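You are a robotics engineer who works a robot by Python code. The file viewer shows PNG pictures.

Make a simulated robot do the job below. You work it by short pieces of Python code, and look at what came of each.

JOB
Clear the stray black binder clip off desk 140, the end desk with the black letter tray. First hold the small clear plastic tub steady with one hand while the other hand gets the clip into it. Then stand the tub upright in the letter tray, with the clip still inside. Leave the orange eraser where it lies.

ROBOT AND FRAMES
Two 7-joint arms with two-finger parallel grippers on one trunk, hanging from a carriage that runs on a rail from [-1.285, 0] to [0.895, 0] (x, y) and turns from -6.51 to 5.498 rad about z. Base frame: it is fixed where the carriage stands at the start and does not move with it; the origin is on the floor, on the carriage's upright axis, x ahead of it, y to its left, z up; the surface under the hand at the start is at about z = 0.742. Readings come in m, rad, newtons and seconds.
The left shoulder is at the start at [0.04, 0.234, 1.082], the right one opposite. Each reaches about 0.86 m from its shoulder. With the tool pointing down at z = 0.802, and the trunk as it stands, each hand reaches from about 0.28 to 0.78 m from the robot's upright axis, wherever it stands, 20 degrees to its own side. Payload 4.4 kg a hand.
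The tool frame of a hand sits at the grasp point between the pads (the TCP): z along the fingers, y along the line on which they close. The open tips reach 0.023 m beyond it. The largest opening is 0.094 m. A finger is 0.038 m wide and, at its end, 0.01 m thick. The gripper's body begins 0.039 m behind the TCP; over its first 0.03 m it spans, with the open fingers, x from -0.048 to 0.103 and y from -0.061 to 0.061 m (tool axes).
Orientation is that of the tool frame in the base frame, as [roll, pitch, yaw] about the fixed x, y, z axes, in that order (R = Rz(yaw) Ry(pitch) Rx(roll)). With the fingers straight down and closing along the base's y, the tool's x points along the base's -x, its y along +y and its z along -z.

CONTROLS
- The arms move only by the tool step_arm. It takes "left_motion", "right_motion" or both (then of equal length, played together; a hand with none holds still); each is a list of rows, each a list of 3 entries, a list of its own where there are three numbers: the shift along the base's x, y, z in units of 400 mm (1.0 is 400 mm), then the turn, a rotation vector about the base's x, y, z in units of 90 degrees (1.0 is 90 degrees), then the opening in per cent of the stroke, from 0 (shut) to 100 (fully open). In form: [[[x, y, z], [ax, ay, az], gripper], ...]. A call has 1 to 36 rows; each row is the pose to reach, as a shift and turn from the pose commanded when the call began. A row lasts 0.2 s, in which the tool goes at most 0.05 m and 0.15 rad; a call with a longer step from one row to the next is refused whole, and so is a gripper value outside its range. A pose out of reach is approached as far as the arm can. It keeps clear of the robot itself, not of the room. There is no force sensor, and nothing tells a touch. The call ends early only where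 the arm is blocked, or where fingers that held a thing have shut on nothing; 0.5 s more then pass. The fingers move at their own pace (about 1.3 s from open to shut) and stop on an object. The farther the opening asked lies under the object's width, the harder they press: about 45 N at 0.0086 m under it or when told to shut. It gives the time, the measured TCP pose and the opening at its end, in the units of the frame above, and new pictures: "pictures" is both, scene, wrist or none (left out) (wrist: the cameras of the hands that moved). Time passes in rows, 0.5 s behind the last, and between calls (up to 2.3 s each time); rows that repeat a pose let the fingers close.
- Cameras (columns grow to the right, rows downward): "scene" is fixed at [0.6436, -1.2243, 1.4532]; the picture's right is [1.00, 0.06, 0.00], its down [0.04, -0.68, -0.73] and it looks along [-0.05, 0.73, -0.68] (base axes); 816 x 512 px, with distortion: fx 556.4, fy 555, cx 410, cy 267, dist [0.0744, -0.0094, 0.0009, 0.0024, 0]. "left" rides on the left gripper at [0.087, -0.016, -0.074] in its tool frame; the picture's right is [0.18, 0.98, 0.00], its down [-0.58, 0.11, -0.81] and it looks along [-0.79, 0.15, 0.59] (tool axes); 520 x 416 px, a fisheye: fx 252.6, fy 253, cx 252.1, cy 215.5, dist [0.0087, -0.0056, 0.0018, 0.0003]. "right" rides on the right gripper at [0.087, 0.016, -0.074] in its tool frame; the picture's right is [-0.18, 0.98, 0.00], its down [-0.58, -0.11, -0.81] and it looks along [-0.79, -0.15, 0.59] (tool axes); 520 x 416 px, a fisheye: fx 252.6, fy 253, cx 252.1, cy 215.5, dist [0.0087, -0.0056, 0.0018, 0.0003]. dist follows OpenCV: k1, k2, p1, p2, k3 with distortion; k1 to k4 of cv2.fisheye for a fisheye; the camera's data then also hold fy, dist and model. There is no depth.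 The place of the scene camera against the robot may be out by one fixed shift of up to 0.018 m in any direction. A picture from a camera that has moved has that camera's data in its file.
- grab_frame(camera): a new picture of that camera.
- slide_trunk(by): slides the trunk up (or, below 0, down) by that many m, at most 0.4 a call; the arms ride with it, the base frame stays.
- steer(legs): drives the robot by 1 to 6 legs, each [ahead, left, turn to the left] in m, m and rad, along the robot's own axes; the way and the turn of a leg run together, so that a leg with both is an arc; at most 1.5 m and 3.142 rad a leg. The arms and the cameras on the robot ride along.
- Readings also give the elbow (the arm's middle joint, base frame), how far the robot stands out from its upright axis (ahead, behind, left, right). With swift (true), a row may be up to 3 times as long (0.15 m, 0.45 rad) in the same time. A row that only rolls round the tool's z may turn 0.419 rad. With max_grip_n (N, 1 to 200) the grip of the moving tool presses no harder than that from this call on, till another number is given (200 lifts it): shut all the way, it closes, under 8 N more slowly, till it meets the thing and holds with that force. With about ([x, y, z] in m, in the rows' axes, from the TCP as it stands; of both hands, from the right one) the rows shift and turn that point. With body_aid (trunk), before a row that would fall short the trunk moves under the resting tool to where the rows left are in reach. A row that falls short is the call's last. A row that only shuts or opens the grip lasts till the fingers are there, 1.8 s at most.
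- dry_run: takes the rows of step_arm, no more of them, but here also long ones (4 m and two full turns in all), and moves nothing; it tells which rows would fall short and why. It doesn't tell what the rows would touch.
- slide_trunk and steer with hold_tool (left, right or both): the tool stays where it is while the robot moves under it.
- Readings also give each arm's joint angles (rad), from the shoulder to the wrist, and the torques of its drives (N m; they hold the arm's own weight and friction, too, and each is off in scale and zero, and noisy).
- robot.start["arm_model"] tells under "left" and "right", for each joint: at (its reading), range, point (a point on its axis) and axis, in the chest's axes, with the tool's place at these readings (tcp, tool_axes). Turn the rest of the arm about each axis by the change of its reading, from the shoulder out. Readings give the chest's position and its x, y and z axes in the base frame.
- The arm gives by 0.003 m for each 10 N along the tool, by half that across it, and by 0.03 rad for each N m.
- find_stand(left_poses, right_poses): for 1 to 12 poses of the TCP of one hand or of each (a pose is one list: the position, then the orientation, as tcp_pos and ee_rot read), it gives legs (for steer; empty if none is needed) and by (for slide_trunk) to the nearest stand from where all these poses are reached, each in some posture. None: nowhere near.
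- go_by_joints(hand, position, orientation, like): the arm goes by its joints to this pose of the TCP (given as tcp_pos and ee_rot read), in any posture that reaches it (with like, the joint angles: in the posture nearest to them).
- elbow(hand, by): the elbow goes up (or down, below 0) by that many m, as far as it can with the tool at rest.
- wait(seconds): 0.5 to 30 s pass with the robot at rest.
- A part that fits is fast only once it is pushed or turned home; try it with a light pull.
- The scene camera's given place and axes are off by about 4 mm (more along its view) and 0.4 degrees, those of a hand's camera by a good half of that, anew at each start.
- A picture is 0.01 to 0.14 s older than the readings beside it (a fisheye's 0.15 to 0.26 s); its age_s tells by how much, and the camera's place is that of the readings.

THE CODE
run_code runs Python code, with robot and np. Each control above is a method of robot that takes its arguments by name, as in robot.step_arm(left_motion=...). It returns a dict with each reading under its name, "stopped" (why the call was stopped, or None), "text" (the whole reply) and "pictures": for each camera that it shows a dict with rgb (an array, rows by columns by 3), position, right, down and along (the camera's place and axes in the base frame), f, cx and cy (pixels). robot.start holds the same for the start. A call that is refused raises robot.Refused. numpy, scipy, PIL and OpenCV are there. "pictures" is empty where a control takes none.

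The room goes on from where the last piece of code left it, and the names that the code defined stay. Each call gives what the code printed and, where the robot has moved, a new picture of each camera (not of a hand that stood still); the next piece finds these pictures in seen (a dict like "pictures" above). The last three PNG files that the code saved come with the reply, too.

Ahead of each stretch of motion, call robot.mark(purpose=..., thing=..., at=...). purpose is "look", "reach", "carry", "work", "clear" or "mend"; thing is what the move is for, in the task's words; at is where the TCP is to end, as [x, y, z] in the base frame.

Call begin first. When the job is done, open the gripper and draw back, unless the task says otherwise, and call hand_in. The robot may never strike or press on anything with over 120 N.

Request:
begin()

```text
The code runs in /workdir/runs/start0.
t: 0.0
left_tcp_pos: [0.4476, -0.0289, 1.0291]
left_ee_rot: [-3.141, 0.001, -3.14]
left_gripper_width: 0.094
left_joint angles: [1.463, 0.159, -1.126, 1.752, 1.538, -2.011, 1.56]
left_joint torques: [20.36, -0.66, 9.7, 0.48, -0.1, 0.2, -0.1]
left_elbow: [0.4152, 0.2639, 1.055]
right_tcp_pos: [0.4336, -0.4627, 1.098]
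right_ee_rot: [-3.139, 0.0, -3.139]
right_gripper_width: 0.0938
right_joint angles: [1.78, 1.293, -1.309, 1.785, 1.737, -2.011, 0.536]
right_joint torques: [11.38, -3.9, 6.53, -1.11, 0.0, 0.0, 0.06]
right_elbow: [0.1652, -0.5862, 1.1171]
trunk travel left (down, up): [-0.219, 0.551]
robot x, y, heading: [-0.0011, -0.002, -0.005]
stands out: [0.499, 0.094, 0.331, 0.657]
chest position: [0.0005, -0.0002, 1.0813]
chest axes: [[1.0, 0.0, 0.0], [0.0, 1.0, 0.0], [0.0, 0.0, 1.0]]
at 0 s; pictures: scene, right, left
```

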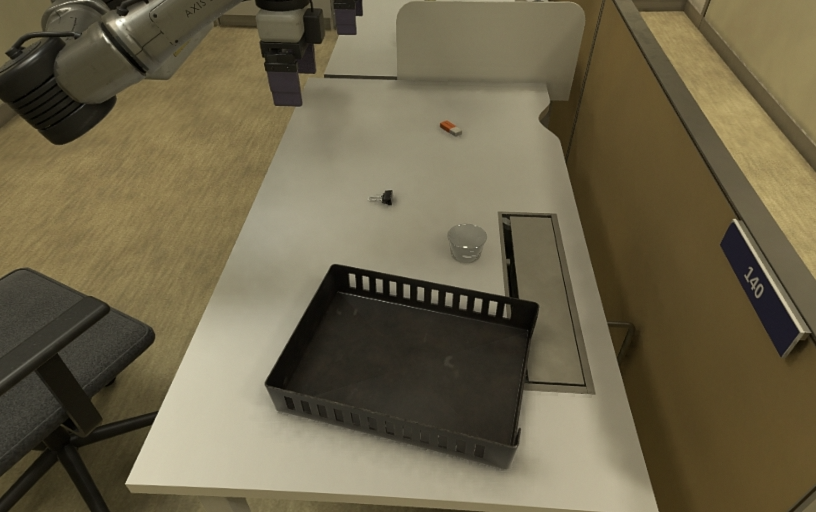

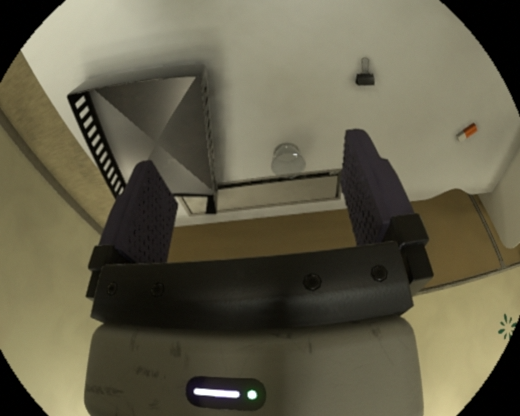

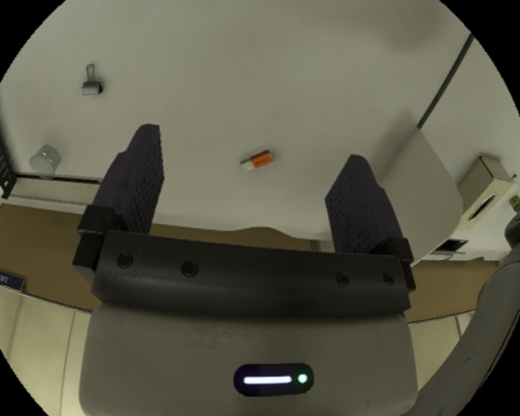

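```python
import cv2
from PIL import Image
print(robot.start.keys())
P=robot.start['pictures']
for k,v in P.items():
    print(k,{a:(b if a!='rgb' else b.shape) for a,b in v.items()})
print(robot.start['arm_model'])
def crop(p,x0,y0,x1,y1,s,name):
    im=Image.fromarray(p['rgb']).crop((x0,y0,x1,y1)).resize(((x1-x0)*s,(y1-y0)*s),Image.BICUBIC); im.save(name)
crop(P['scene'],350,170,510,280,7,'a.png')
crop(P['right'],250,40,400,200,6,'b.png')
crop(P['left'],10,45,160,205,6,'c.png')
```

```text
dict_keys(['stopped', 'text', 't', 'left_tcp_pos', 'left_ee_rot', 'left_gripper_width', 'left_joint angles', 'left_joint torques', 'left_elbow', 'right_tcp_pos', 'right_ee_rot', 'right_gripper_width', 'right_joint angles', 'right_joint torques', 'right_elbow', 'trunk travel left (down, up)', 'robot x, y, heading', 'stands out', 'chest position', 'chest axes', 'pictures', 'arm_model'])
scene {'position': array([ 0.6436, -1.2243,  1.4532]), 'right': array([0.9981, 0.0614, 0.    ]), 'down': array([ 0.0417, -0.6774, -0.7344]), 'along': array([-0.0451,  0.733 , -0.6787]), 'f': 556.4, 'cx': 410.0, 'cy': 267.0, 'fy': 555.0, 'dist': array([ 0.0744, -0.0094,  0.0009,  0.0024,  0.    ]), 'model': 'radial', 'age_s': 0.034, 'rgb': (512, 816, 3)}
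right {'position': array([ 0.3468, -0.4474,  1.1725]), 'right': array([ 0.1831,  0.9831, -0.0022]), 'down': array([ 0.5821, -0.1066,  0.8061]), 'along': array([ 0.7922, -0.1488, -0.5917]), 'f': 252.6, 'cx': 252.1, 'cy': 215.5, 'fy': 253.0, 'dist': array([ 0.0087, -0.0056,  0.0018,  0.0003]), 'model': 'fisheye', 'age_s': 0.191, 'rgb': (416, 520, 3)}
left {'position': array([ 0.3598, -0.0456,  1.1037]), 'right': array([-0.1839,  0.9829,  0.0011]), 'down': array([0.5828, 0.1081, 0.8054]), 'along': array([ 0.7915,  0.1488, -0.5927]), 'f': 252.6, 'cx': 252.1, 'cy': 215.5, 'fy': 253.0, 'dist': array([ 0.0087, -0.0056,  0.0018,  0.0003]), 'model': 'fisheye', 'age_s': 0.245, 'rgb': (416, 520, 3)}
{'left': {'at': [1.46241, 0.15952, -1.12539, 1.75161, 1.53676, -2.0101, 1.56032], 'range': [[-1.15192, 2.96706], [-0.40143, 2.56563], [-2.56563, 2.56563], [0.03491, 2.51327], [-2.86234, 2.86234], [-2.00713, 2.00713], [-3.00197, 3.00197]], 'point': [[0.04, 0.1614, 0.0], [0.04, 0.2344, 0.0], [0.1503, 0.2522, -0.012], [0.4135, 0.266, -0.027], [0.4457, 0.1716, 0.0163], [0.4478, -0.0288, 0.1104], [0.4478, -0.0287, 0.0554]], 'axis': [[0.0, -1.0, 0.0], [0.1081, 0.0, 0.9941], [-0.9815, -0.1588, 0.1067], [-0.0296, -0.4253, -0.9046], [-0.0095, 0.905, -0.4252], [-0.9999, -0.0105, 0.0], [0.0, -0.0001, 1.0]], 'slides': [False, False, False, False, False, False, False], 'tcp': [0.4478, -0.0287, -0.0516], 'tool_axes': [[-1.0, 0.0, 0.0], [0.0, 1.0, 0.0001], [0.0, 0.0001, -1.0]]}, 'right': {'at': [1.78093, 1.29399, -1.30865, 1.786, 1.73748, -2.0101, 0.53582], 'range': [[-1.15192, 2.96706], [-0.40143, 2.56563], [-2.56563, 2.56563], [0.03491, 2.51327], [-2.86234, 2.86234], [-2.00713, 2.00713], [-3.00197, 3.00197]], 'point': [[0.04, -0.1614, 0.0], [0.04, -0.2343, 0.0], [0.07, -0.3424, 0.0064], [0.1668, -0.5863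, 0.0354], [0.2617, -0.5657, 0.0843], [0.4339, -0.4631, 0.1783], [0.4339, -0.4632, 0.1233]], 'axis': [[0.0, -1.0, 0.0], [0.2085, 0.0, -0.978], [0.2674, -0.9619, 0.057], [-0.4452, -0.0708, 0.8926], [0.7778, 0.4634, 0.4247], [0.5114, -0.8593, 0.001], [0.0, -0.0012, -1.0]], 'slides': [False, False, False, False, False, False, False], 'tcp': [0.4339, -0.4633, 0.0163], 'tool_axes': [[-1.0, -0.001, 0.0], [-0.001, 1.0, -0.0012], [0.0, -0.0012, -1.0]]}}
at 0 s; pictures: a.png, b.png, c.png
```

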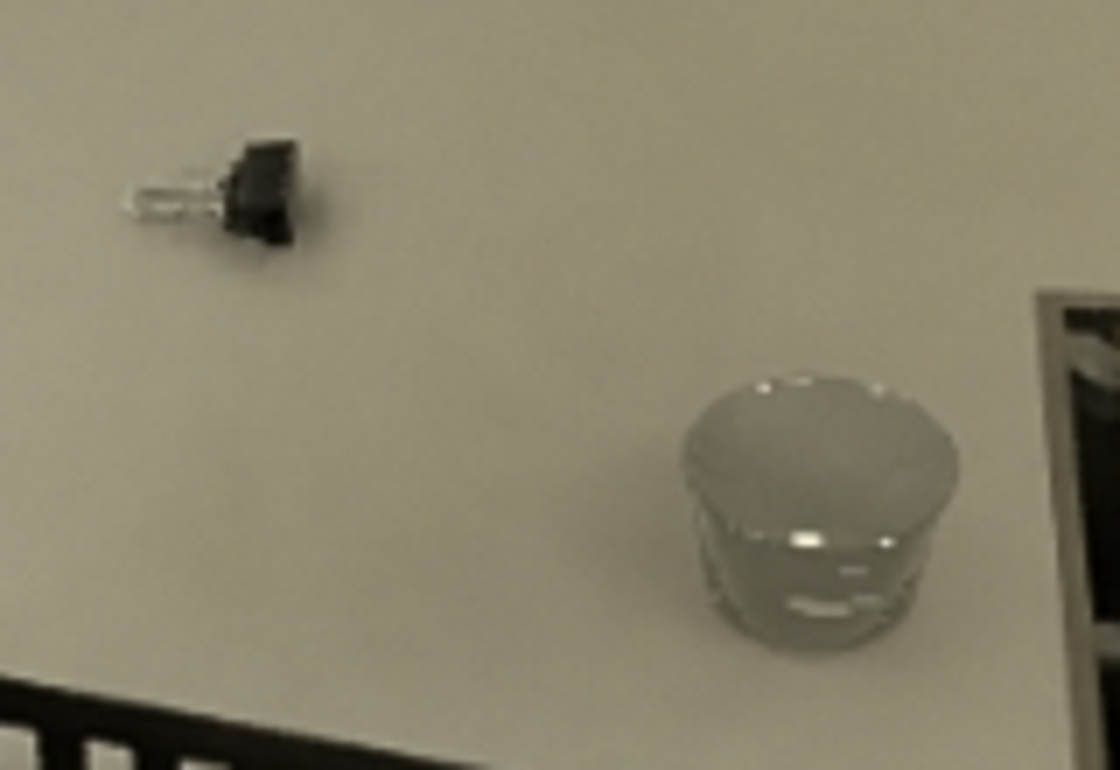

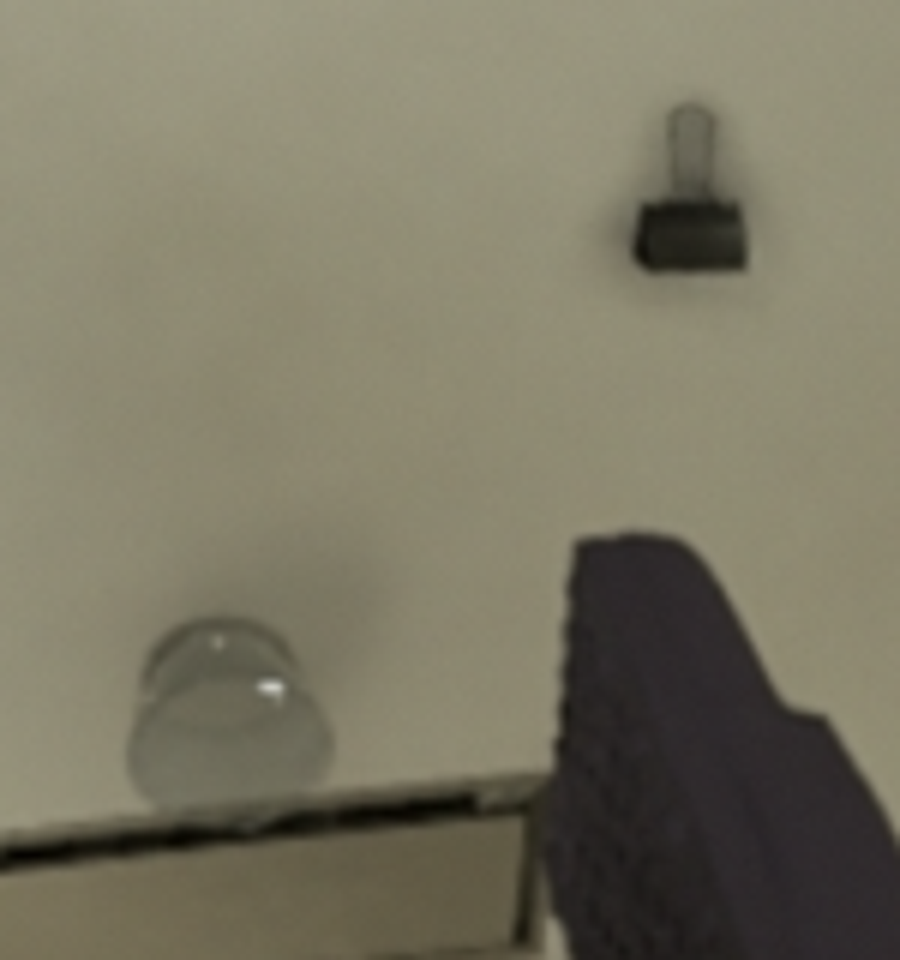

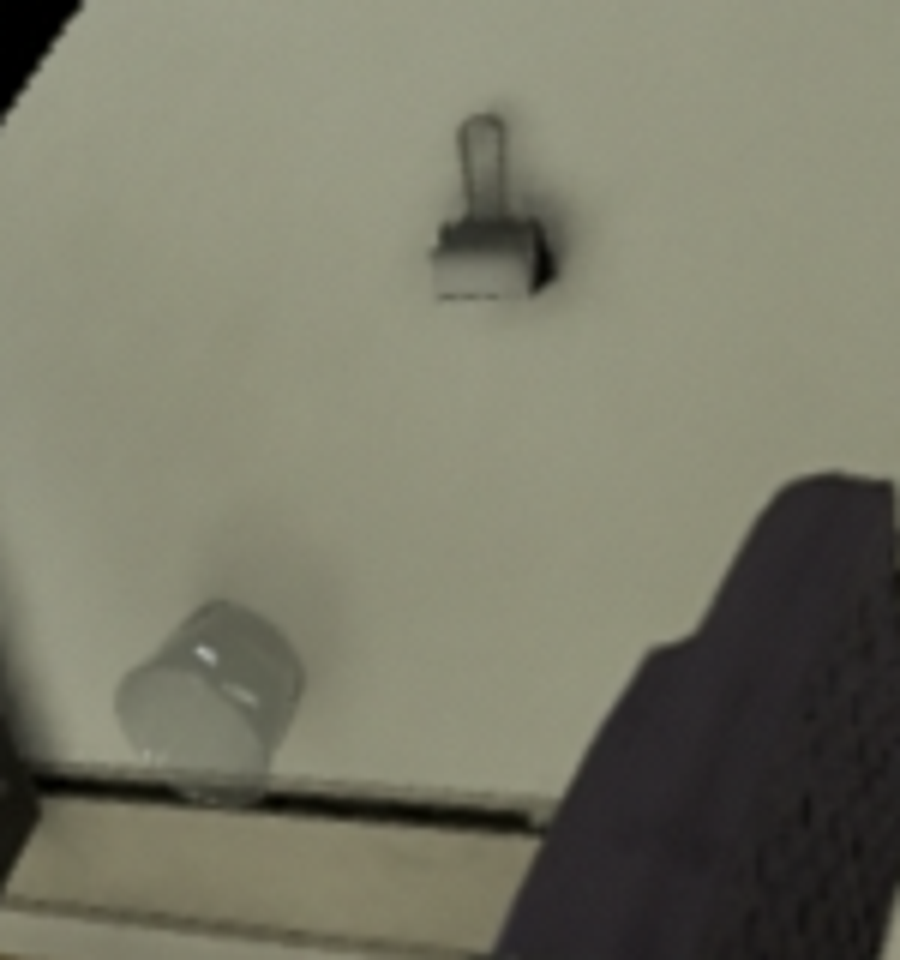

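```python
from scipy.spatial.transform import Rotation as Rot
from scipy.optimize import least_squares
def Kof(p): return np.array([[p['f'],0,p['cx']],[0,p['fy'],p['cy']],[0,0,1.]])
def Rof(p): return np.stack([p['right'],p['down'],p['along']],1)
def ray(p,uv):
    pt=np.array(uv,float).reshape(1,1,2)
    if p['model']=='fisheye': n=cv2.fisheye.undistortPoints(pt,Kof(p),np.array(p['dist']))
    else: n=cv2.undistortPoints(pt,Kof(p),np.array(p['dist']))
    d=Rof(p)@np.array([*n.ravel(),1]); return d/np.linalg.norm(d)
def onz(p,uv,z):
    d=ray(p,uv); o=np.array(p['position']); return o+d*(z-o[2])/d[2]
def proj(p,X):
    X=np.atleast_2d(np.array(X,float)); c=(X-p['position'])@np.linalg.inv(Rof(p)).T
    if p['model']=='fisheye': u,_=cv2.fisheye.projectPoints(c.reshape(-1,1,3),np.zeros(3),np.zeros(3),Kof(p),np.array(p['dist']))
    else: u,_=cv2.projectPoints(c,np.zeros(3),np.zeros(3),Kof(p),np.array(p['dist']))
    return u.reshape(-1,2)
def tri(obs):
    A=np.zeros((3,3));b=np.zeros(3)
    for p,uv in obs:
        d=ray(p,uv);M=np.eye(3)-np.outer(d,d);A+=M;b+=M@p['position']
    X=np.linalg.solve(A,b)
    return X.round(4),[ (proj(p,X)[0]-uv).round(1) for p,uv in obs]
def cp(x0,y0,s,u,v): return (x0+(u+.5)/s-.5,y0+(v+.5)/s-.5)
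np.set_printoptions(precision=4,suppress=True)
S,Rr,L=P['scene'],P['right'],P['left']
s=lambda u,v:cp(350,170,7,u,v); r=lambda u,v:cp(250,40,6,u,v); l=lambda u,v:cp(10,45,6,u,v)
print('handle tip',tri([(Rr,r(692,104)),(L,l(482,115))]),tri([(Rr,r(692,104)),(L,l(482,115)),(S,s(127,204))]))
print('back top -y',tri([(Rr,r(650,270)),(L,l(435,298))]),tri([(Rr,r(650,270)),(L,l(435,298)),(S,s(293,207))]))
print('back top +y',tri([(Rr,r(747,268)),(L,l(530,297))]),tri([(Rr,r(747,268)),(L,l(530,297)),(S,s(298,141))]))
print('tub rim c',tri([(Rr,r(230,752)),(L,l(194,737))]),tri([(Rr,r(230,752)),(L,l(194,737)),(S,s(821,460))]))
print('eraser',tri([(Rr,(467,132)),(L,(257,160))]),tri([(Rr,(467,132)),(L,(257,160)),(S,(451,127))]))
for z in (.742,.785):
  print(z,[onz(S,s(*u),z) for u in [(683,455),(960,465),(815,376),(815,547),(810,655),(706,580),(920,580)]])
for u in [(333,265),(538,303),(518,447),(265,383)]: print('tray rim',onz(S,u,.80))
for u in [(277,408),(508,468),(336,292)]: print('tray bot',onz(S,u,.742))
for u in [(499,212),(556,213),(594,392),(126,485),(309,78)]: print('desk',onz(S,u,.742))
crop(S,250,240,610,490,3,'a.png')
crop(Rr,55,50,255,230,5,'b.png')
```

```text
handle tip (array([ 0.4992, -0.2772,  0.7415]), [array([-0.1, -0.8]), array([-0. ,  0.9])]) (array([ 0.4951, -0.2737,  0.7554]), [array([ 4.7, -0.3]), array([-2.8,  1.9]), array([-0.2,  3.3])])
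back top -y (array([ 0.5482, -0.2939,  0.7559]), [array([-0.1, -0.9]), array([-0.,  1.])]) (array([ 0.5448, -0.29  ,  0.7679]), [array([4.2, 0.2]), array([-2. ,  2.7]), array([-1.3,  3.5])])
back top +y (array([ 0.5483, -0.2619,  0.7562]), [array([-0.1, -0.8]), array([-0. ,  0.9])]) (array([ 0.5442, -0.2586,  0.7691]), [array([4.4, 0.3]), array([-2.2,  2.5]), array([-1. ,  3.6])])
tub rim c (array([ 0.7064, -0.4398,  0.7806]), [array([-0.2, -1.1]), array([0. , 1.1])]) (array([ 0.6971, -0.4318,  0.7943]), [array([ 3.9, -0.4]), array([-2. ,  2.7]), array([-1.4,  4.3])])
eraser (array([0.6673, 0.0214, 0.7481]), [array([-0.2, -1.4]), array([-0.1,  1.8])]) (array([0.6626, 0.0193, 0.7622]), [array([2.8, 0.6]), array([-0.6,  4.9]), array([-2.3,  5. ])])
0.742 [array([ 0.6649, -0.3556,  0.742 ]), array([ 0.7438, -0.3554,  0.742 ]), array([ 0.703 , -0.3167,  0.742 ]), array([ 0.7021, -0.3939,  0.742 ]), array([ 0.7002, -0.439 ,  0.742 ]), array([ 0.6719, -0.4098,  0.742 ]), array([ 0.7308, -0.4062,  0.742 ])]
0.785 [array([ 0.6636, -0.4081,  0.785 ]), array([ 0.7377, -0.4079,  0.785 ]), array([ 0.6994, -0.3715,  0.785 ]), array([ 0.6986, -0.4441,  0.785 ]), array([ 0.6968, -0.4865,  0.785 ]), array([ 0.6702, -0.459 ,  0.785 ]), array([ 0.7256, -0.4556,  0.785 ])]
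tray rim [ 0.4665 -0.5219  0.8   ]
tray rim [ 0.8108 -0.5915  0.8   ]
tray rim [ 0.7575 -0.8472  0.8   ]
tray rim [ 0.4118 -0.7711  0.8   ]
tray bot [ 0.42   -0.7732  0.742 ]
tray bot [ 0.7516 -0.8453  0.742 ]
tray bot [ 0.4678 -0.5305  0.742 ]
desk [ 0.7725 -0.2742  0.742 ]
desk [ 0.8903 -0.271   0.742 ]
desk [ 0.8882 -0.7153  0.742 ]
desk [ 0.2533 -0.8957  0.742 ]
desk [0.249 0.345 0.742]
at 0 s; pictures: a.png, b.png
```

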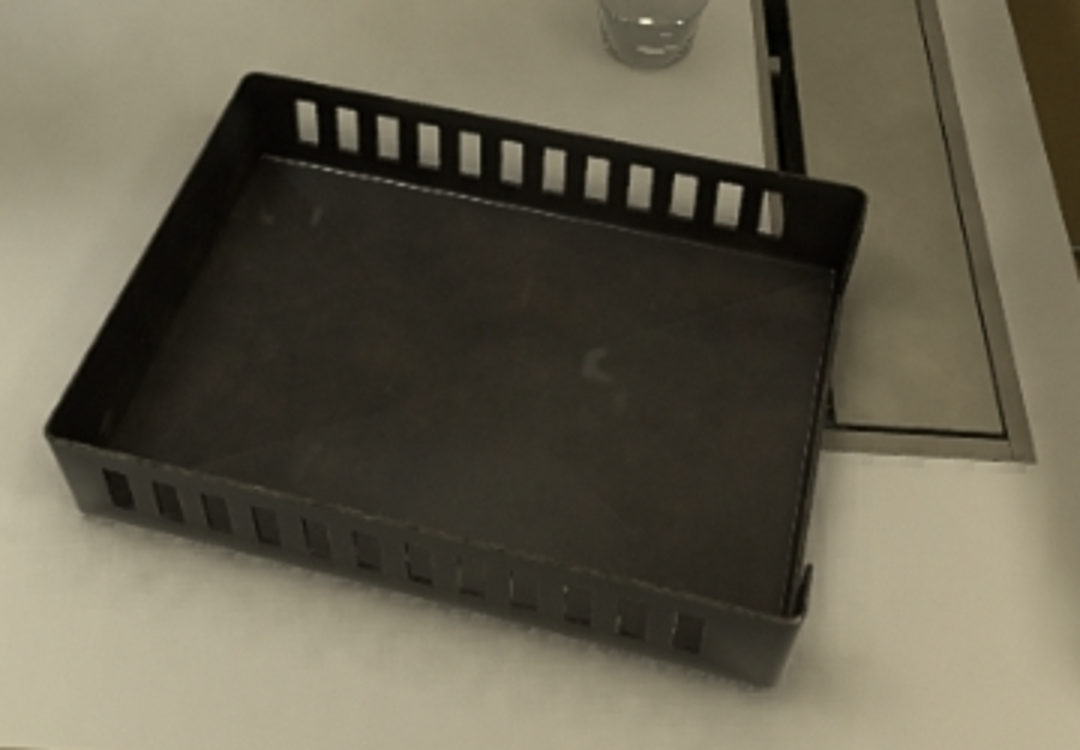

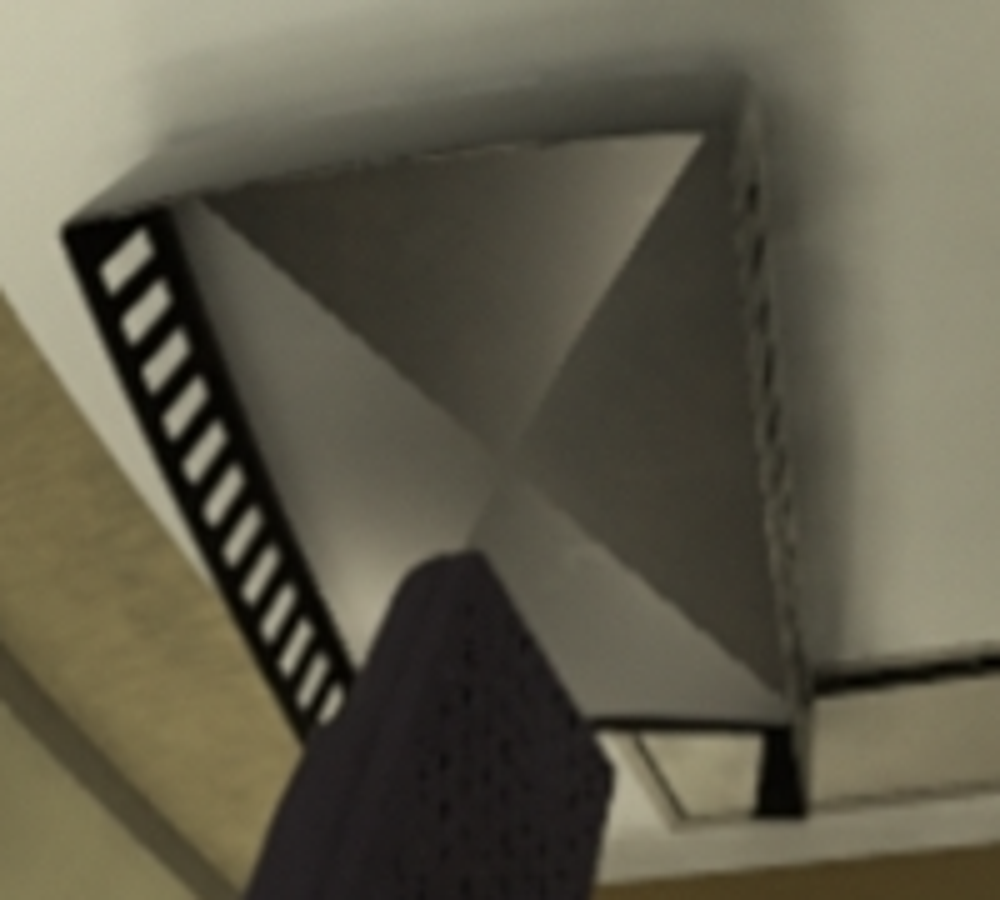

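```python
crop(S,200,0,400,120,6,'a.png')
st=robot.start
def T(st,h):
    return np.array(st[h+'_tcp_pos']),Rot.from_euler('xyz',st[h+'_ee_rot']).as_matrix()
for h in ('right','left'):
    p,R=T(st,h)
    for q in [(0.019,-.047,.023),(-0.019,-.047,.023),(0.019,.047,.023),(-0.019,.047,.023),(.087,0,-.074),(.103,0,-.039),(-.048,0,-.039)]:
        u=proj(S,p+R@q)[0]; print(h,q,u,(u-[200,0])*6)
Image.fromarray(Rr['rgb']).resize((1300,1040),Image.BICUBIC).save('b.png')
crop(S,0,0,300,170,4,'c.png')
```

```text
right (0.019, -0.047, 0.023) [279.2772 114.3301] [475.6631 685.9804]
right (-0.019, -0.047, 0.023) [306.0673 115.2677] [636.4036 691.6061]
right (0.019, 0.047, 0.023) [293.2596  85.0302] [559.5577 510.1811]
right (-0.019, 0.047, 0.023) [317.9308  85.8456] [707.5847 515.0737]
right (0.087, 0, -0.074) [224.8977  28.6851] [149.3859 172.1109]
right (0.103, 0, -0.039) [219.4765  54.519 ] [116.8591 327.1142]
right (-0.048, 0, -0.039) [327.4424  58.2542] [764.6544 349.5249]
left (0.019, -0.047, 0.023) [340.0914  44.2409] [840.5485 265.4454]
left (-0.019, -0.047, 0.023) [358.5056  44.732 ] [951.0337 268.3917]
left (0.019, 0.047, 0.023) [346.5611  27.2547] [879.3664 163.5281]
left (-0.019, 0.047, 0.023) [363.9685  27.6903] [983.8113 166.1415]
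left (0.087, 0, -0.074) [305.1762 -16.0633] [631.0571 -96.38  ]
left (0.103, 0, -0.039) [299.7335   2.7535] [598.4012  16.5208]
left (-0.048, 0, -0.039) [373.6182   4.6411] [1041.709    27.8468]
at 0 s; pictures: a.png, b.png, c.png
```

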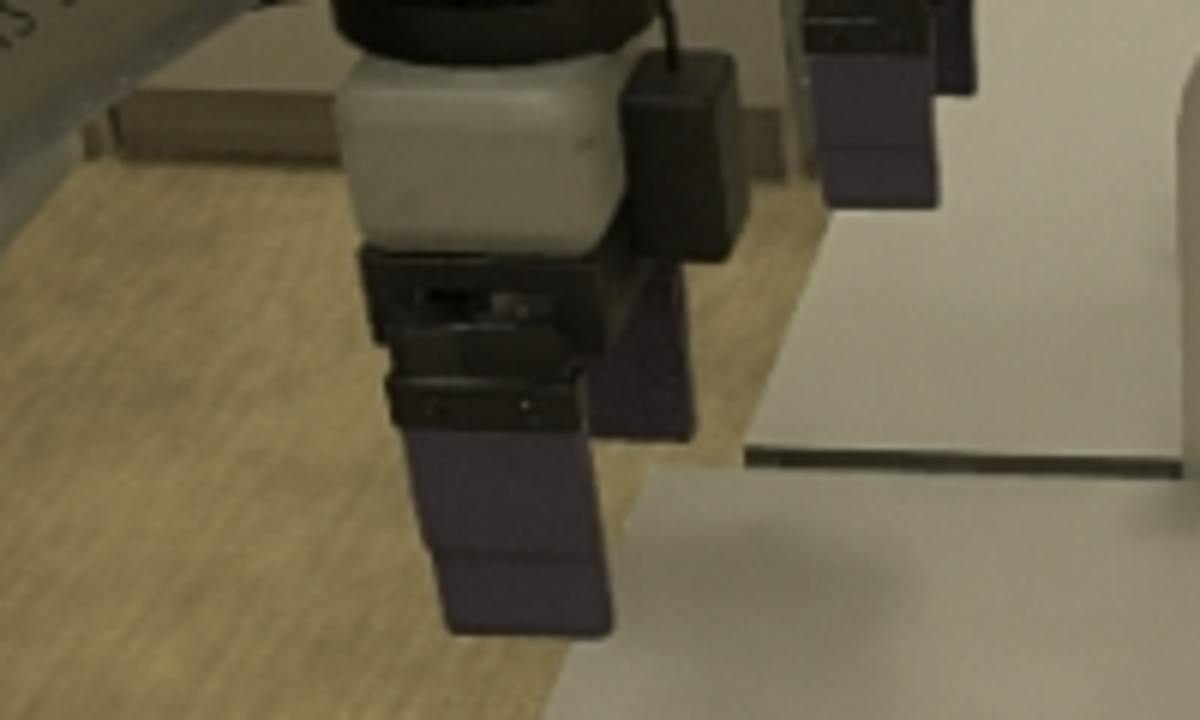

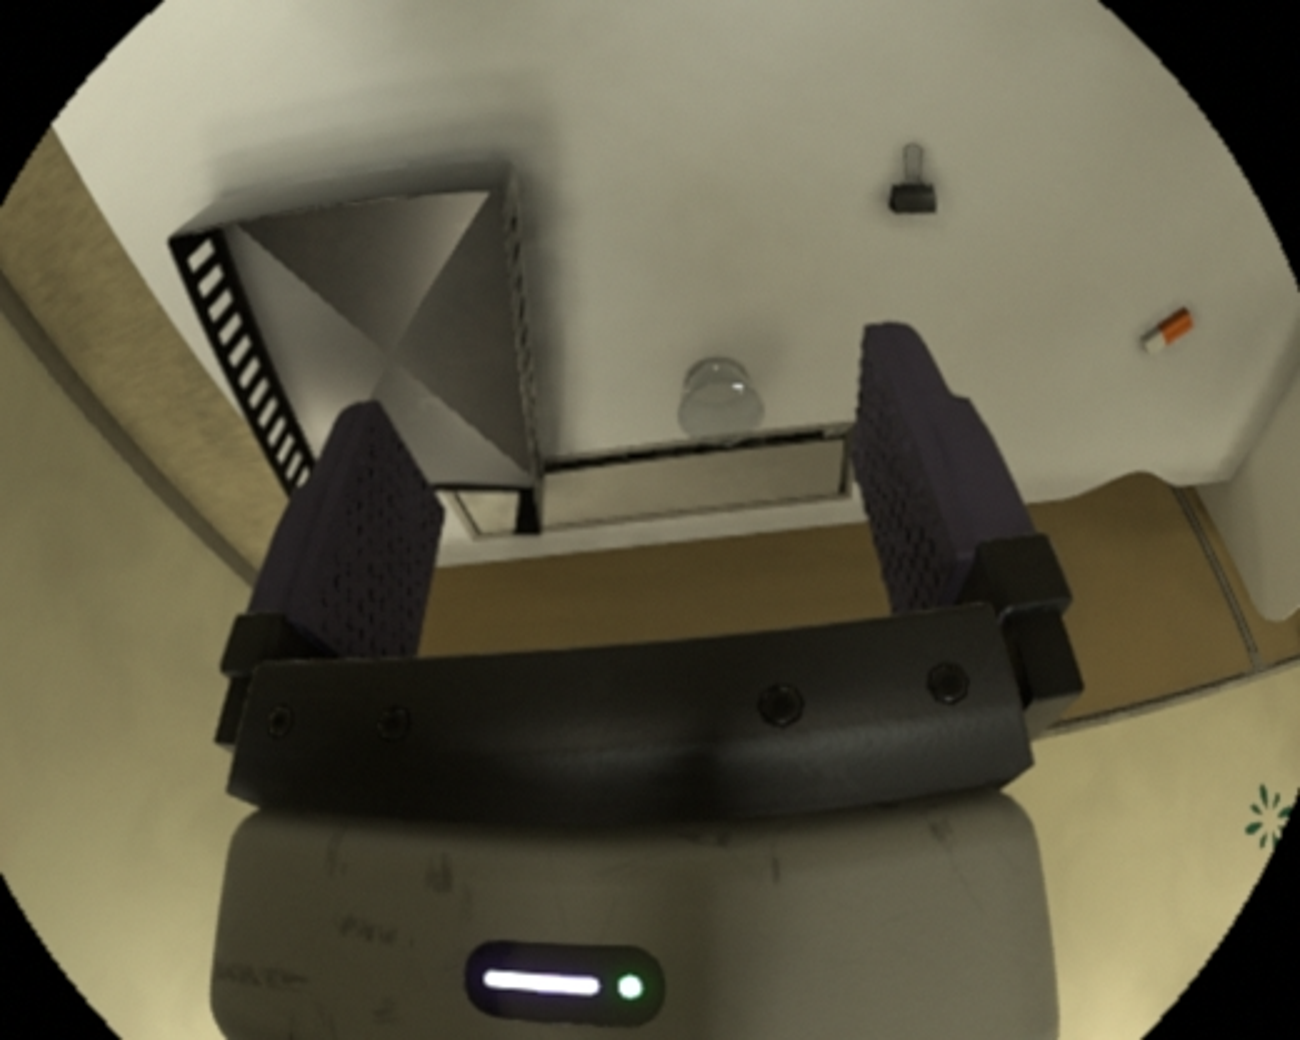

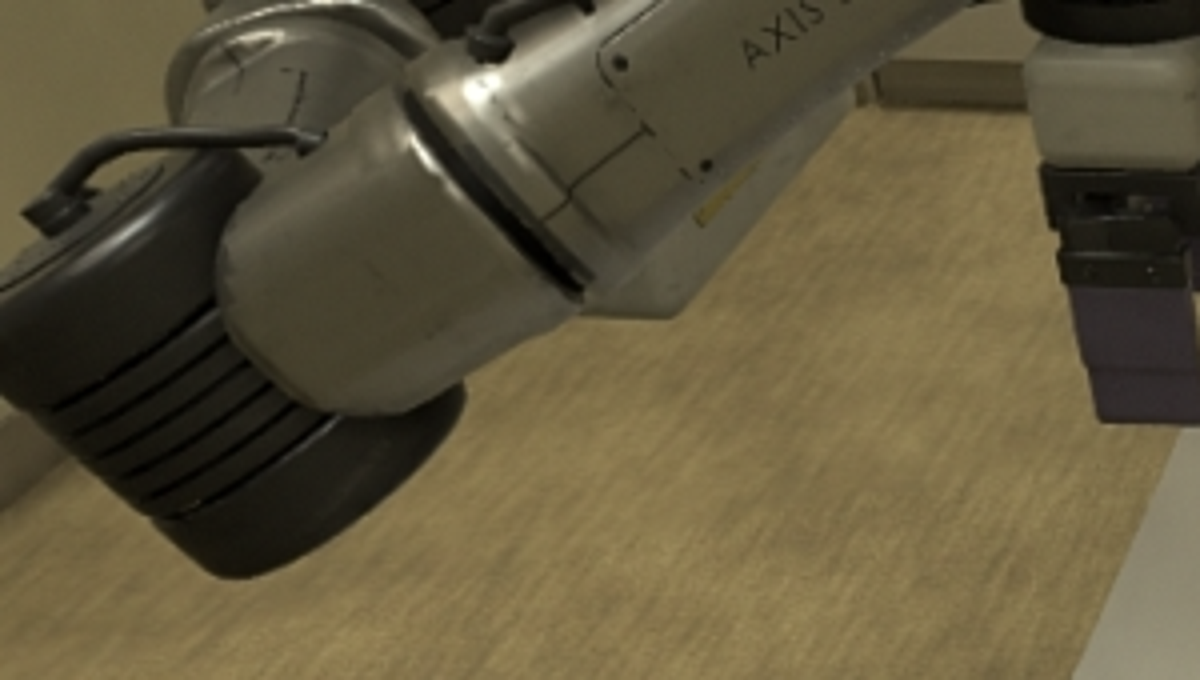

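```python
g=lambda u,v:cp(200,0,6,u,v)
pr,RR=T(st,'right');pl,RL=T(st,'left')
known=[(pr+RR@[.019,-.056,.023],g(447,634)),(pr+RR@[-.019,-.056,.023],g(613,637)),(pr+RR@[-.019,.047,.023],g(695,441)),
       (pl+RL@[.019,-.056,.023],g(828,208)),(pl+RL@[-.019,-.056,.023],g(940,209)),(pl+RL@[-.019,.047,.023],g(976,96))]
t=lambda u,v:cp(250,240,3,u,v); tr=lambda u,v:cp(55,50,5,u,v)
multi=[dict(r=r(692,104),l=l(482,115),s=s(127,204)),dict(r=r(650,270),l=l(435,298),s=s(293,207)),dict(r=r(747,268),l=l(530,297),s=s(298,141)),
 dict(r=r(230,752),l=l(194,737),s=s(821,460)),dict(r=(467,132),l=(257,160),s=(451,127)),
 dict(r=tr(62,232),s=t(46,430)),dict(r=tr(806,818),s=t(866,192))]
def adj(p,x):
    q=dict(p);q['position']=np.array(p['position'])+x[:3];M=Rot.from_rotvec(x[3:6]).as_matrix()
    for k in('right','down','along'):q[k]=M@p[k]
    return q
X0=[tri([({'r':Rr,'l':L,'s':S}[k],v) for k,v in m.items()])[0] for m in multi]
def res(x):
    c=dict(s=adj(S,x[:6]),r=adj(Rr,x[6:12]),l=adj(L,x[12:18]));X=x[18:].reshape(-1,3);o=[]
    for Xk,u in known:o+=list((proj(c['s'],Xk)[0]-u)/1.0)
    for Xi,m in zip(X,multi):
        for k,u in m.items():o+=list((proj(c[k],Xi)[0]-u)/0.6)
    o+=list(x[:3]/.012)+list(x[3:6]/.007)+list(x[6:9]/.002)+list(x[9:12]/.004)+list(x[12:15]/.002)+list(x[15:18]/.004)
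    return np.array(o)
f=least_squares(res,np.r_[np.zeros(18),np.ravel(X0)],x_scale=.01)
xs=f.x;print(xs[:18].reshape(3,6),xs[18:].reshape(-1,3),f.fun.round(1))
S2,R2,L2=adj(S,xs[:6]),adj(Rr,xs[6:12]),adj(L,xs[12:18])
for z in (.742,.785):
  print(z,[onz(S2,s(*u),z) for u in [(683,455),(960,465),(815,376),(815,547),(810,655),(706,580),(920,580),(293,245)]])
for u in [(247,72),(866,192),(803,622),(46,430)]: print('tray rim',onz(S2,t(*u),.805))
for u in [(82,513),(775,686),(262,156),(835,270)]: print('tray bot',onz(S2,t(*u),.742))
def ony(p,uv,y):
    d=ray(p,uv); o=np.array(p['position']); return o+d*(y-o[1])/d[1]
for n,u,y in [('rail',(375,343),-.055),('rail',(605,353),-.055),('railtop',(360,248),-.055),('railtop',(595,258),-.055),('grey',(337,100),-.055),('grey',(605,100),-.055),('box',(637,257),-.02),('box',(730,262),-.02),('box',(715,95),-.02),('box',(622,92),-.02)]:
    print(n,RR.T@(ony(S2,g(*u),pr[1]+y)-pr))
```

```text
[[ 0.0047  0.0013 -0.0107 -0.0104  0.0029  0.0012]
 [-0.0005  0.0003 -0.0008 -0.0019  0.0018  0.0001]
 [-0.      0.0001  0.0022 -0.0008 -0.0035 -0.0031]] [[ 0.4981 -0.2785  0.7431]
 [ 0.5483 -0.2953  0.7566]
 [ 0.5478 -0.2633  0.7574]
 [ 0.7012 -0.4389  0.7862]
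 [ 0.6682  0.0206  0.7478]
 [ 0.4232 -0.7938  0.8103]
 [ 0.8066 -0.6233  0.8086]] [ 0.1 -0.5 -0.2 -0.1 -0.4  0.   0.1 -0.1  0.2  0.2  0.4  0.2  0.1 -0.2
 -0.2 -0.3  0.7 -0.1 -0.5  0.4  0.5  0.2 -0.8 -0.2 -0.1  0.4  0.1 -0.3
 -0.1 -0.1  0.9 -0.4 -1.   0.1  0.4  0.4 -0.3 -0.4  0.2  0.7 -0.5  0.2
 -0.4 -0.3  0.3 -0.   0.1  0.2 -0.1  0.1  0.4  0.1 -0.9 -1.5  0.4  0.2
 -0.2  0.2 -0.4 -0.5  0.4  0.  -0.   0.   1.1 -0.2 -0.9 -0.8]
0.742 [array([ 0.666 , -0.3853,  0.742 ]), array([ 0.7427, -0.3853,  0.742 ]), array([ 0.703, -0.348,  0.742]), array([ 0.7023, -0.4222,  0.742 ]), array([ 0.7005, -0.4656,  0.742 ]), array([ 0.6729, -0.4374,  0.742 ]), array([ 0.7302, -0.4341,  0.742 ]), array([ 0.5488, -0.2947,  0.742 ])]
0.785 [array([ 0.6649, -0.4367,  0.785 ]), array([ 0.7369, -0.4367,  0.785 ]), array([ 0.6996, -0.4018,  0.785 ]), array([ 0.699 , -0.4714,  0.785 ]), array([ 0.6973, -0.5121,  0.785 ]), array([ 0.6714, -0.4856,  0.785 ]), array([ 0.7252, -0.4825,  0.785 ]), array([ 0.5549, -0.3517,  0.785 ])]
tray rim [ 0.4723 -0.5481  0.805 ]
tray rim [ 0.8075 -0.6198  0.805 ]
tray rim [ 0.7557 -0.8639  0.805 ]
tray rim [ 0.421  -0.7903  0.805 ]
tray bot [ 0.4278 -0.793   0.742 ]
tray bot [ 0.7516 -0.8595  0.742 ]
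tray bot [ 0.4756 -0.5525  0.742 ]
tray bot [ 0.8005 -0.6195  0.742 ]
rail [ 0.0231 -0.0551 -0.0426]
rail [-0.0268 -0.0552 -0.0421]
railtop [ 0.0223 -0.0551 -0.0627]
railtop [-0.0276 -0.0552 -0.0622]
grey [ 0.0211 -0.0552 -0.0924]
grey [-0.0345 -0.0553 -0.094 ]
box [-0.0279 -0.0202 -0.0488]
box [-0.0486 -0.0203 -0.0483]
box [-0.0496 -0.0203 -0.0833]
box [-0.0296 -0.0203 -0.0834]
at 0 s; pictures: none, as the robot has not moved
```

```python
for z in (.6,.7,.8,.9,1.0,1.08): print(z,proj(S2,[0,0,z]),proj(S2,[0.09,0,z]))
print('seat',[onz(S2,u,.48) for u in [(22,268),(155,335),(0,460)]])
print('armrest',[onz(S2,u,.68) for u in [(100,303),(0,370)]])
print('hub',onz(S2,(62,440),.1))
print('divider',onz(S2,(397,80),.742),onz(S2,(545,84),.742),ony(S2,(400,3),.30),ony(S2,(583,5),.30))
print('partition',onz(S2,(640,420),0.0), onz(S2,(658,511),.742),onz(S2,(562,145),.742))
AM=robot.start['arm_model']
def fk(h,q,full=False):
    m=AM[h];R=np.eye(3);t_=np.zeros(3);pts=[];axs=[]
    for i in range(7):
        a=np.array(m['axis'][i]);a/=np.linalg.norm(a);p=np.array(m['point'][i])
        pts.append(R@p+t_);axs.append(R@a)
        Ri=cv2.Rodrigues(a*(q[i]-m['at'][i]))[0]
        t_=t_+R@(p-Ri@p);R=R@Ri
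    p=R@m['tcp']+t_;Rt=R@np.array(m['tool_axes']).T
    return (p,Rt,np.array(pts),np.array(axs)) if full else (p,Rt)
def ik(h,p,R,q0,it=60):
    q=np.array(q0,float);lo,hi=np.array(AM[h]['range']).T
    for k in range(it):
        pp,Rt,pts,axs=fk(h,q,True)
        e=np.r_[p-pp,.3*Rot.from_matrix(R@Rt.T).as_rotvec()]
        if np.linalg.norm(e)<2e-4:break
        J=np.r_[np.cross(axs,pp-pts).T,.3*axs.T]
        dq=J.T@np.linalg.solve(J@J.T+1e-4*np.eye(6),e)
        q=np.clip(q+dq*min(1,.3/np.abs(dq).max()),lo,hi)
    return q,np.linalg.norm(e)
def ori(phi,th,camup):
    phi,th=np.radians([phi,th]);h=np.array([np.cos(phi),np.sin(phi),0]);z=np.array([0,0,1.])
    a=np.sin(th)*h-np.cos(th)*z;x=(np.cos(th)*h+np.sin(th)*z)*(1 if camup else -1)
    return np.stack([x,np.cross(a,x),a],1)
def track(h,base,poses,q0):
    Rb=Rot.from_euler('z',base[1]).as_matrix();c=np.array([base[0],0,base[2]])
    q=np.array(q0);p0,R0=fk(h,q);out=[]
    for p,R in poses:
        p1=Rb.T@(np.array(p)-c);R1=Rb.T@R;rv=Rot.from_matrix(R1@R0.T).as_rotvec();em=0
        for u in np.linspace(0,1,13)[1:]:
            q,e=ik(h,p0+(p1-p0)*u,Rot.from_rotvec(rv*u).as_matrix()@R0,q);em=max(em,e)
        pts=fk(h,q,True)[2]
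        out.append((q.round(2),round(em,4),(Rb@pts[3]+c).round(3),(Rb@pts[5]+c).round(3),round(np.degrees(np.linalg.norm(rv)))));p0,R0=p1,R1
    return out
for base in [(.22,-.75,1.08),(.27,-.85,1.08)]:
  for phR,phL in [(30,-130),(45,-135)]:
    print(base,phR,phL)
    for o in track('right',base,[([.695,-.444,.786],ori(phR,55,1)),([.63,-.68,.79],ori(phR-20,55,1))],st['right_joint angles']):print('  R',o)
    for o in track('left',base,[([.545,-.279,.768],ori(0,0,0)),([.71,-.43,.815],ori(phL,45,0))],st['left_joint angles']):print('  L',o)
```

```text
0.6 [[197.1122 173.0387]] [[230.7535 174.3605]]
0.7 [[186.2391 139.6705]] [[221.6009 141.0666]]
0.8 [[174.0859 102.6575]] [[211.3736 104.1443]]
0.9 [[160.4011  61.3007]] [[199.8598  62.8975]]
1.0 [[144.8656  14.7072]] [[186.7897  16.4351]]
1.08 [[130.8339 -27.1028]] [[174.9836 -25.2548]]
seat [array([-0.3713, -0.2637,  0.48  ]), array([ 0.0317, -0.4567,  0.48  ]), array([-0.1239, -0.7529,  0.48  ])]
armrest [array([ 0.0305, -0.5463,  0.68  ]), array([-0.0572, -0.6996,  0.68  ])]
hub [-0.3066 -0.509   0.1   ]
divider [0.514  0.2857 0.742 ] [0.9249 0.2776 0.742 ] [0.5244 0.3    0.94  ] [0.9872 0.3    0.9385]
partition [ 1.2472 -0.2994 -0.    ] [ 0.9295 -0.8999  0.742 ] [ 0.9305 -0.0412  0.742 ]
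(0.22, -0.75, 1.08) 30 -130
  R (array([ 1.17,  0.37, -1.46,  1.19,  1.91, -0.6 ,  2.29]), np.float64(0.0), array([ 0.259, -0.505,  0.943]), array([ 0.58 , -0.51 ,  0.879]), 116)
  R (array([ 1.17,  0.44, -1.25,  0.7 ,  2.09, -0.76,  2.  ]), np.float64(0.0), array([ 0.238, -0.52 ,  0.953]), array([ 0.499, -0.703,  0.883]), 20)
  L (array([ 1.02,  0.35, -1.36,  1.86,  1.08, -1.72,  2.17]), np.float64(0.0), array([0.705, 0.004, 0.896]), array([ 0.545, -0.279,  0.93 ]), 43)
  L (array([ 1.18,  0.32, -1.26,  1.09,  1.79, -1.04, -0.99]), np.float64(0.0001), array([ 0.719, -0.022,  0.949]), array([ 0.784, -0.342,  0.93 ]), 134)
(0.22, -0.75, 1.08) 45 -135
  R (array([ 1.17,  0.3 , -1.38,  0.99,  2.12, -0.9 ,  1.89]), np.float64(0.0001), array([ 0.284, -0.489,  0.941]), array([ 0.601, -0.538,  0.879]), 104)
  R (array([ 1.23,  0.28, -1.2 ,  0.31,  2.22, -1.12,  1.6 ]), np.float64(0.0097), array([ 0.293, -0.494,  0.968]), array([ 0.505, -0.729,  0.884]), 20)
  L (array([ 1.02,  0.35, -1.36,  1.86,  1.08, -1.72,  2.17]), np.float64(0.0), array([0.705, 0.004, 0.896]), array([ 0.545, -0.279,  0.93 ]), 43)
  L (array([ 1.18,  0.29, -1.23,  1.02,  1.82, -1.12, -1.1 ]), np.float64(0.0001), array([ 0.714, -0.032,  0.949]), array([ 0.791, -0.349,  0.93 ]), 139)
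(0.27, -0.85, 1.08) 30 -130
  R (array([ 1.16,  0.37, -1.48,  1.29,  1.89, -0.61,  2.3 ]), np.float64(0.0), array([ 0.259, -0.505,  0.941]), array([ 0.58 , -0.51 ,  0.879]), 112)
  R (array([ 1.16,  0.43, -1.26,  0.78,  2.08, -0.78,  2.  ]), np.float64(0.0), array([ 0.239, -0.516,  0.949]), array([ 0.499, -0.703,  0.883]), 20)
  L (array([ 0.99,  0.37, -1.37,  1.99,  1.06, -1.75,  2.36]), np.float64(0.0), array([ 0.754, -0.032,  0.887]), array([ 0.545, -0.279,  0.93 ]), 49)
  L (array([ 1.2 ,  0.5 , -1.39,  1.38,  1.76, -0.87, -0.76]), np.float64(0.0001), array([ 0.799, -0.017,  0.96 ]), array([ 0.784, -0.342,  0.93 ]), 134)
(0.27, -0.85, 1.08) 45 -135
  R (array([ 1.16,  0.3 , -1.41,  1.1 ,  2.1 , -0.89,  1.91]), np.float64(0.0), array([ 0.283, -0.492,  0.937]), array([ 0.601, -0.538,  0.879]), 99)
  R (array([ 1.26,  0.18, -1.23,  0.18,  2.25, -1.2 ,  1.51]), np.float64(0.0003), array([ 0.328, -0.479,  0.975]), array([ 0.51 , -0.736,  0.883]), 20)
  L (array([ 0.99,  0.37, -1.37,  1.99,  1.06, -1.75,  2.36]), np.float64(0.0), array([ 0.754, -0.032,  0.887]), array([ 0.545, -0.279,  0.93 ]), 49)
  L (array([ 1.18,  0.48, -1.35,  1.33,  1.81, -0.95, -0.89]), np.float64(0.0002), array([ 0.795, -0.023,  0.956]), array([ 0.791, -0.349,  0.93 ]), 139)
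at 0 s; pictures: none, as the robot has not moved
```

```python
def pose(p,R): return [*map(float,p),*map(float,Rot.from_matrix(R).as_euler('xyz'))]
RP=[([.695,-.444,.786],ori(40,57,1)),([.635,-.70,.79],ori(0,57,1))]
LP=[([.55,-.279,.768],ori(0,0,0)),([.71,-.43,.815],ori(-140,45,0))]
o=robot.find_stand(left_poses=[pose(*a) for a in LP],right_poses=[pose(*a) for a in RP]);print(o['text'])
for base in [(.26,-.65,1.08)]:
    for o in track('right',base,RP,st['right_joint angles']):print('  R',o)
    for o in track('left',base,LP,st['left_joint angles']):print('  L',o)
```

```text
legs: [[0.45, 0.0, 0.0], [0.0, 0.0, -0.524]]
by: -0.1
  R (array([ 1.13,  0.61, -1.44,  1.37,  2.09, -0.66,  2.06]), np.float64(0.0), array([ 0.272, -0.54 ,  0.946]), array([ 0.591, -0.531,  0.874]), 114)
  R (array([ 1.16,  0.78, -1.41,  1.07,  2.1 , -0.45,  2.27]), np.float64(0.0), array([ 0.216, -0.563,  0.968]), array([ 0.499, -0.7  ,  0.878]), 40)
  L (array([ 1.03,  0.19, -1.41,  1.82,  1.07, -1.73,  2.19]), np.float64(0.0), array([ 0.717, -0.   ,  0.893]), array([ 0.55 , -0.279,  0.93 ]), 37)
  L (array([ 1.19,  0.12, -1.27,  0.95,  1.83, -1.17, -1.17]), np.float64(0.0001), array([ 0.724, -0.039,  0.951]), array([ 0.798, -0.356,  0.93 ]), 143)
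at 0 s; pictures: scene
```

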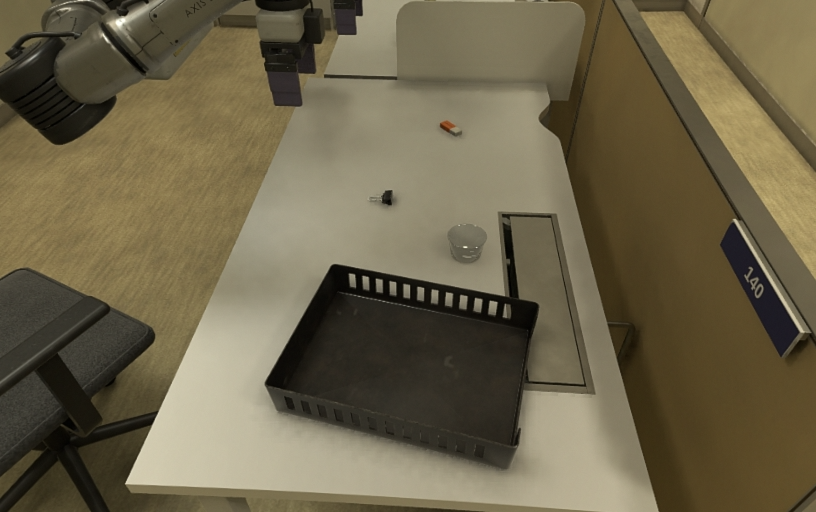

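```python
robot.mark(purpose='reach',thing='small clear plastic tub',at=[.345,-.631,1.098])
th=-.65;d=.28*(th/2)/np.sin(th/2)
st=robot.steer(legs=[[float(d*np.cos(th/2)),float(-d*np.sin(th/2)),th]]);print(st['text'])
```

```text
t: 2.7
left_tcp_pos: [0.618, -0.2943, 1.0283]
left_ee_rot: [-3.141, -0.002, 2.489]
left_gripper_width: 0.094
left_joint angles: [1.463, 0.159, -1.126, 1.752, 1.538, -2.011, 1.56]
left_joint torques: [20.28, -0.3, 9.68, 0.38, -0.14, 0.19, -0.1]
left_elbow: [0.77, -0.0416, 1.0555]
right_tcp_pos: [0.3431, -0.6317, 1.0982]
right_ee_rot: [-3.139, -0.002, 2.488]
right_gripper_width: 0.0938
right_joint angles: [1.78, 1.293, -1.309, 1.785, 1.738, -2.011, 0.536]
right_joint torques: [11.47, -3.91, 6.74, -1.26, -0.01, 0.03, 0.1]
right_elbow: [0.0563, -0.5671, 1.1169]
trunk travel left (down, up): [-0.219, 0.551]
robot x, y, heading: [0.2806, 0.001, -0.653]
stands out: [0.499, 0.094, 0.331, 0.657]
chest position: [0.2805, 0.001, 1.0796]
chest axes: [[0.7937, -0.6083, -0.0002], [0.6083, 0.7937, 0.0001], [0.0001, -0.0002, 1.0]]
at 3 s; pictures: scene, right, left
```

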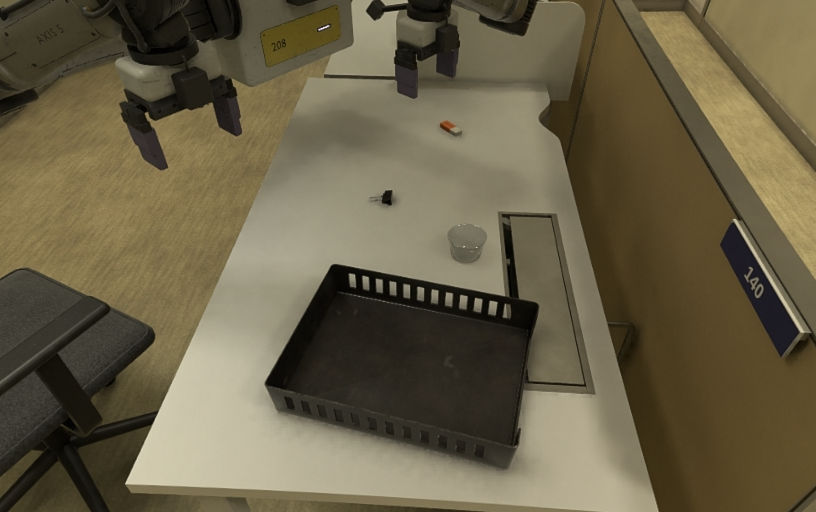

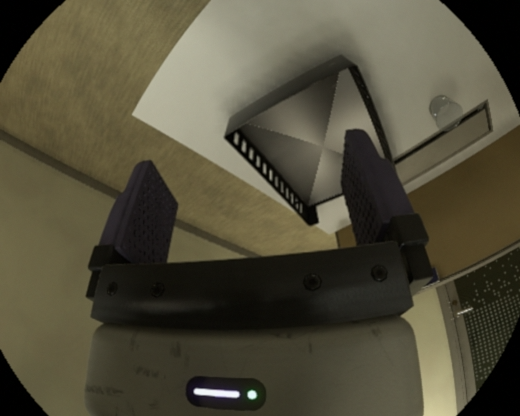

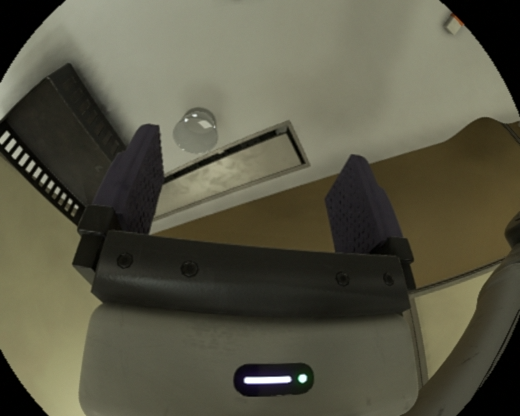

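```python
P1=dict(seen)
def cam(p,n): return adj(p,{'scene':xs[:6],'right':np.zeros(6),'left':np.zeros(6)}[n])
def circ(c,r_,n=40):
    a=np.linspace(0,2*np.pi,n,endpoint=False);return np.array(c)+np.c_[r_*np.cos(a),r_*np.sin(a),0*a]
def overlay(p,sets,pad=15,size=600):
    U=[proj(p,X) for X in sets];A=np.vstack(U);c=(A.min(0)+A.max(0))/2;w=int((A.max(0)-A.min(0)).max()+2*pad)
    x0,y0=(c-w/2).astype(int);sc=size/w
    im=np.array(Image.fromarray(p['rgb']).crop((x0,y0,x0+w,y0+w)).resize((size,size),Image.BICUBIC))
    for u,col in zip(U,[(255,0,0),(0,255,0),(0,128,255),(255,255,0)]*3):
        for q in u: cv2.circle(im,tuple(int(v) for v in ((q-[x0,y0]+.5)*sc-.5).round()),2,col,-1)
    print('crop',x0,y0,round(sc,3));return im
tub=np.array([.701,-.438,.786])
sets=[circ(tub,.036),circ([*tub[:2],.742],.028)]
Image.fromarray(np.hstack([overlay(cam(P1[n],n),sets) for n in('scene','left','right')])).save('a.png')
crop(P1['scene'],340,0,480,110,6,'b.png')
cmd={h:T(st,h) for h in('left','right')};grip={'left':100,'right':100}
from scipy.interpolate import PchipInterpolator
from scipy.spatial.transform import Slerp
def path(h,way,n,g1=None,ease=True):
    # way: list of (fraction,pos,R)
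    p0,R0=cmd[h];us=[0]+[w[0] for w in way]
    pi=PchipInterpolator(us,[p0]+[np.array(w[1],float) for w in way]);sl=Slerp(us,Rot.from_matrix([R0]+[w[2] for w in way]))
    g0=grip[h];g1=g0 if g1 is None else g1;rows=[]
    for k in range(1,n+1):
        u=k/n
        if ease:u=min(1,.6*u+.4*(3*u*u-2*u**3))
        rows.append([((pi(u)-p0)/.4).tolist(),((sl(u)*Rot.from_matrix(R0).inv()).as_rotvec()/(np.pi/2)).tolist(),float(g1)])
    d=np.diff([[0,0,0]]+[r_[0] for r_ in rows],axis=0)*.4
    rr=Rot.from_rotvec(np.array([[0,0,0]]+[r_[1] for r_ in rows])*np.pi/2)
    print(h,'max step',np.linalg.norm(d,axis=1).max().round(3),(rr[1:]*rr[:-1].inv()).magnitude().max().round(3))
    return rows
RH=ori(40,57,1)
gp=tub-RH@[.005,0,.008]
pre=gp-RH[:,2]*.06+[0,0,.02]
print(gp,pre)
rowsR=path('right',[(1,pre,RH)],19)
print(robot.dry_run(right_motion=rowsR)['text'])
```

```text
crop 432 208 8.571
crop 155 92 7.895
crop 411 77 9.091
[ 0.6938 -0.4441  0.7862] [ 0.6552 -0.4764  0.8388]
right max step 0.027 0.125
every row is in reach
at 3 s; pictures: scene, a.png, b.png
```

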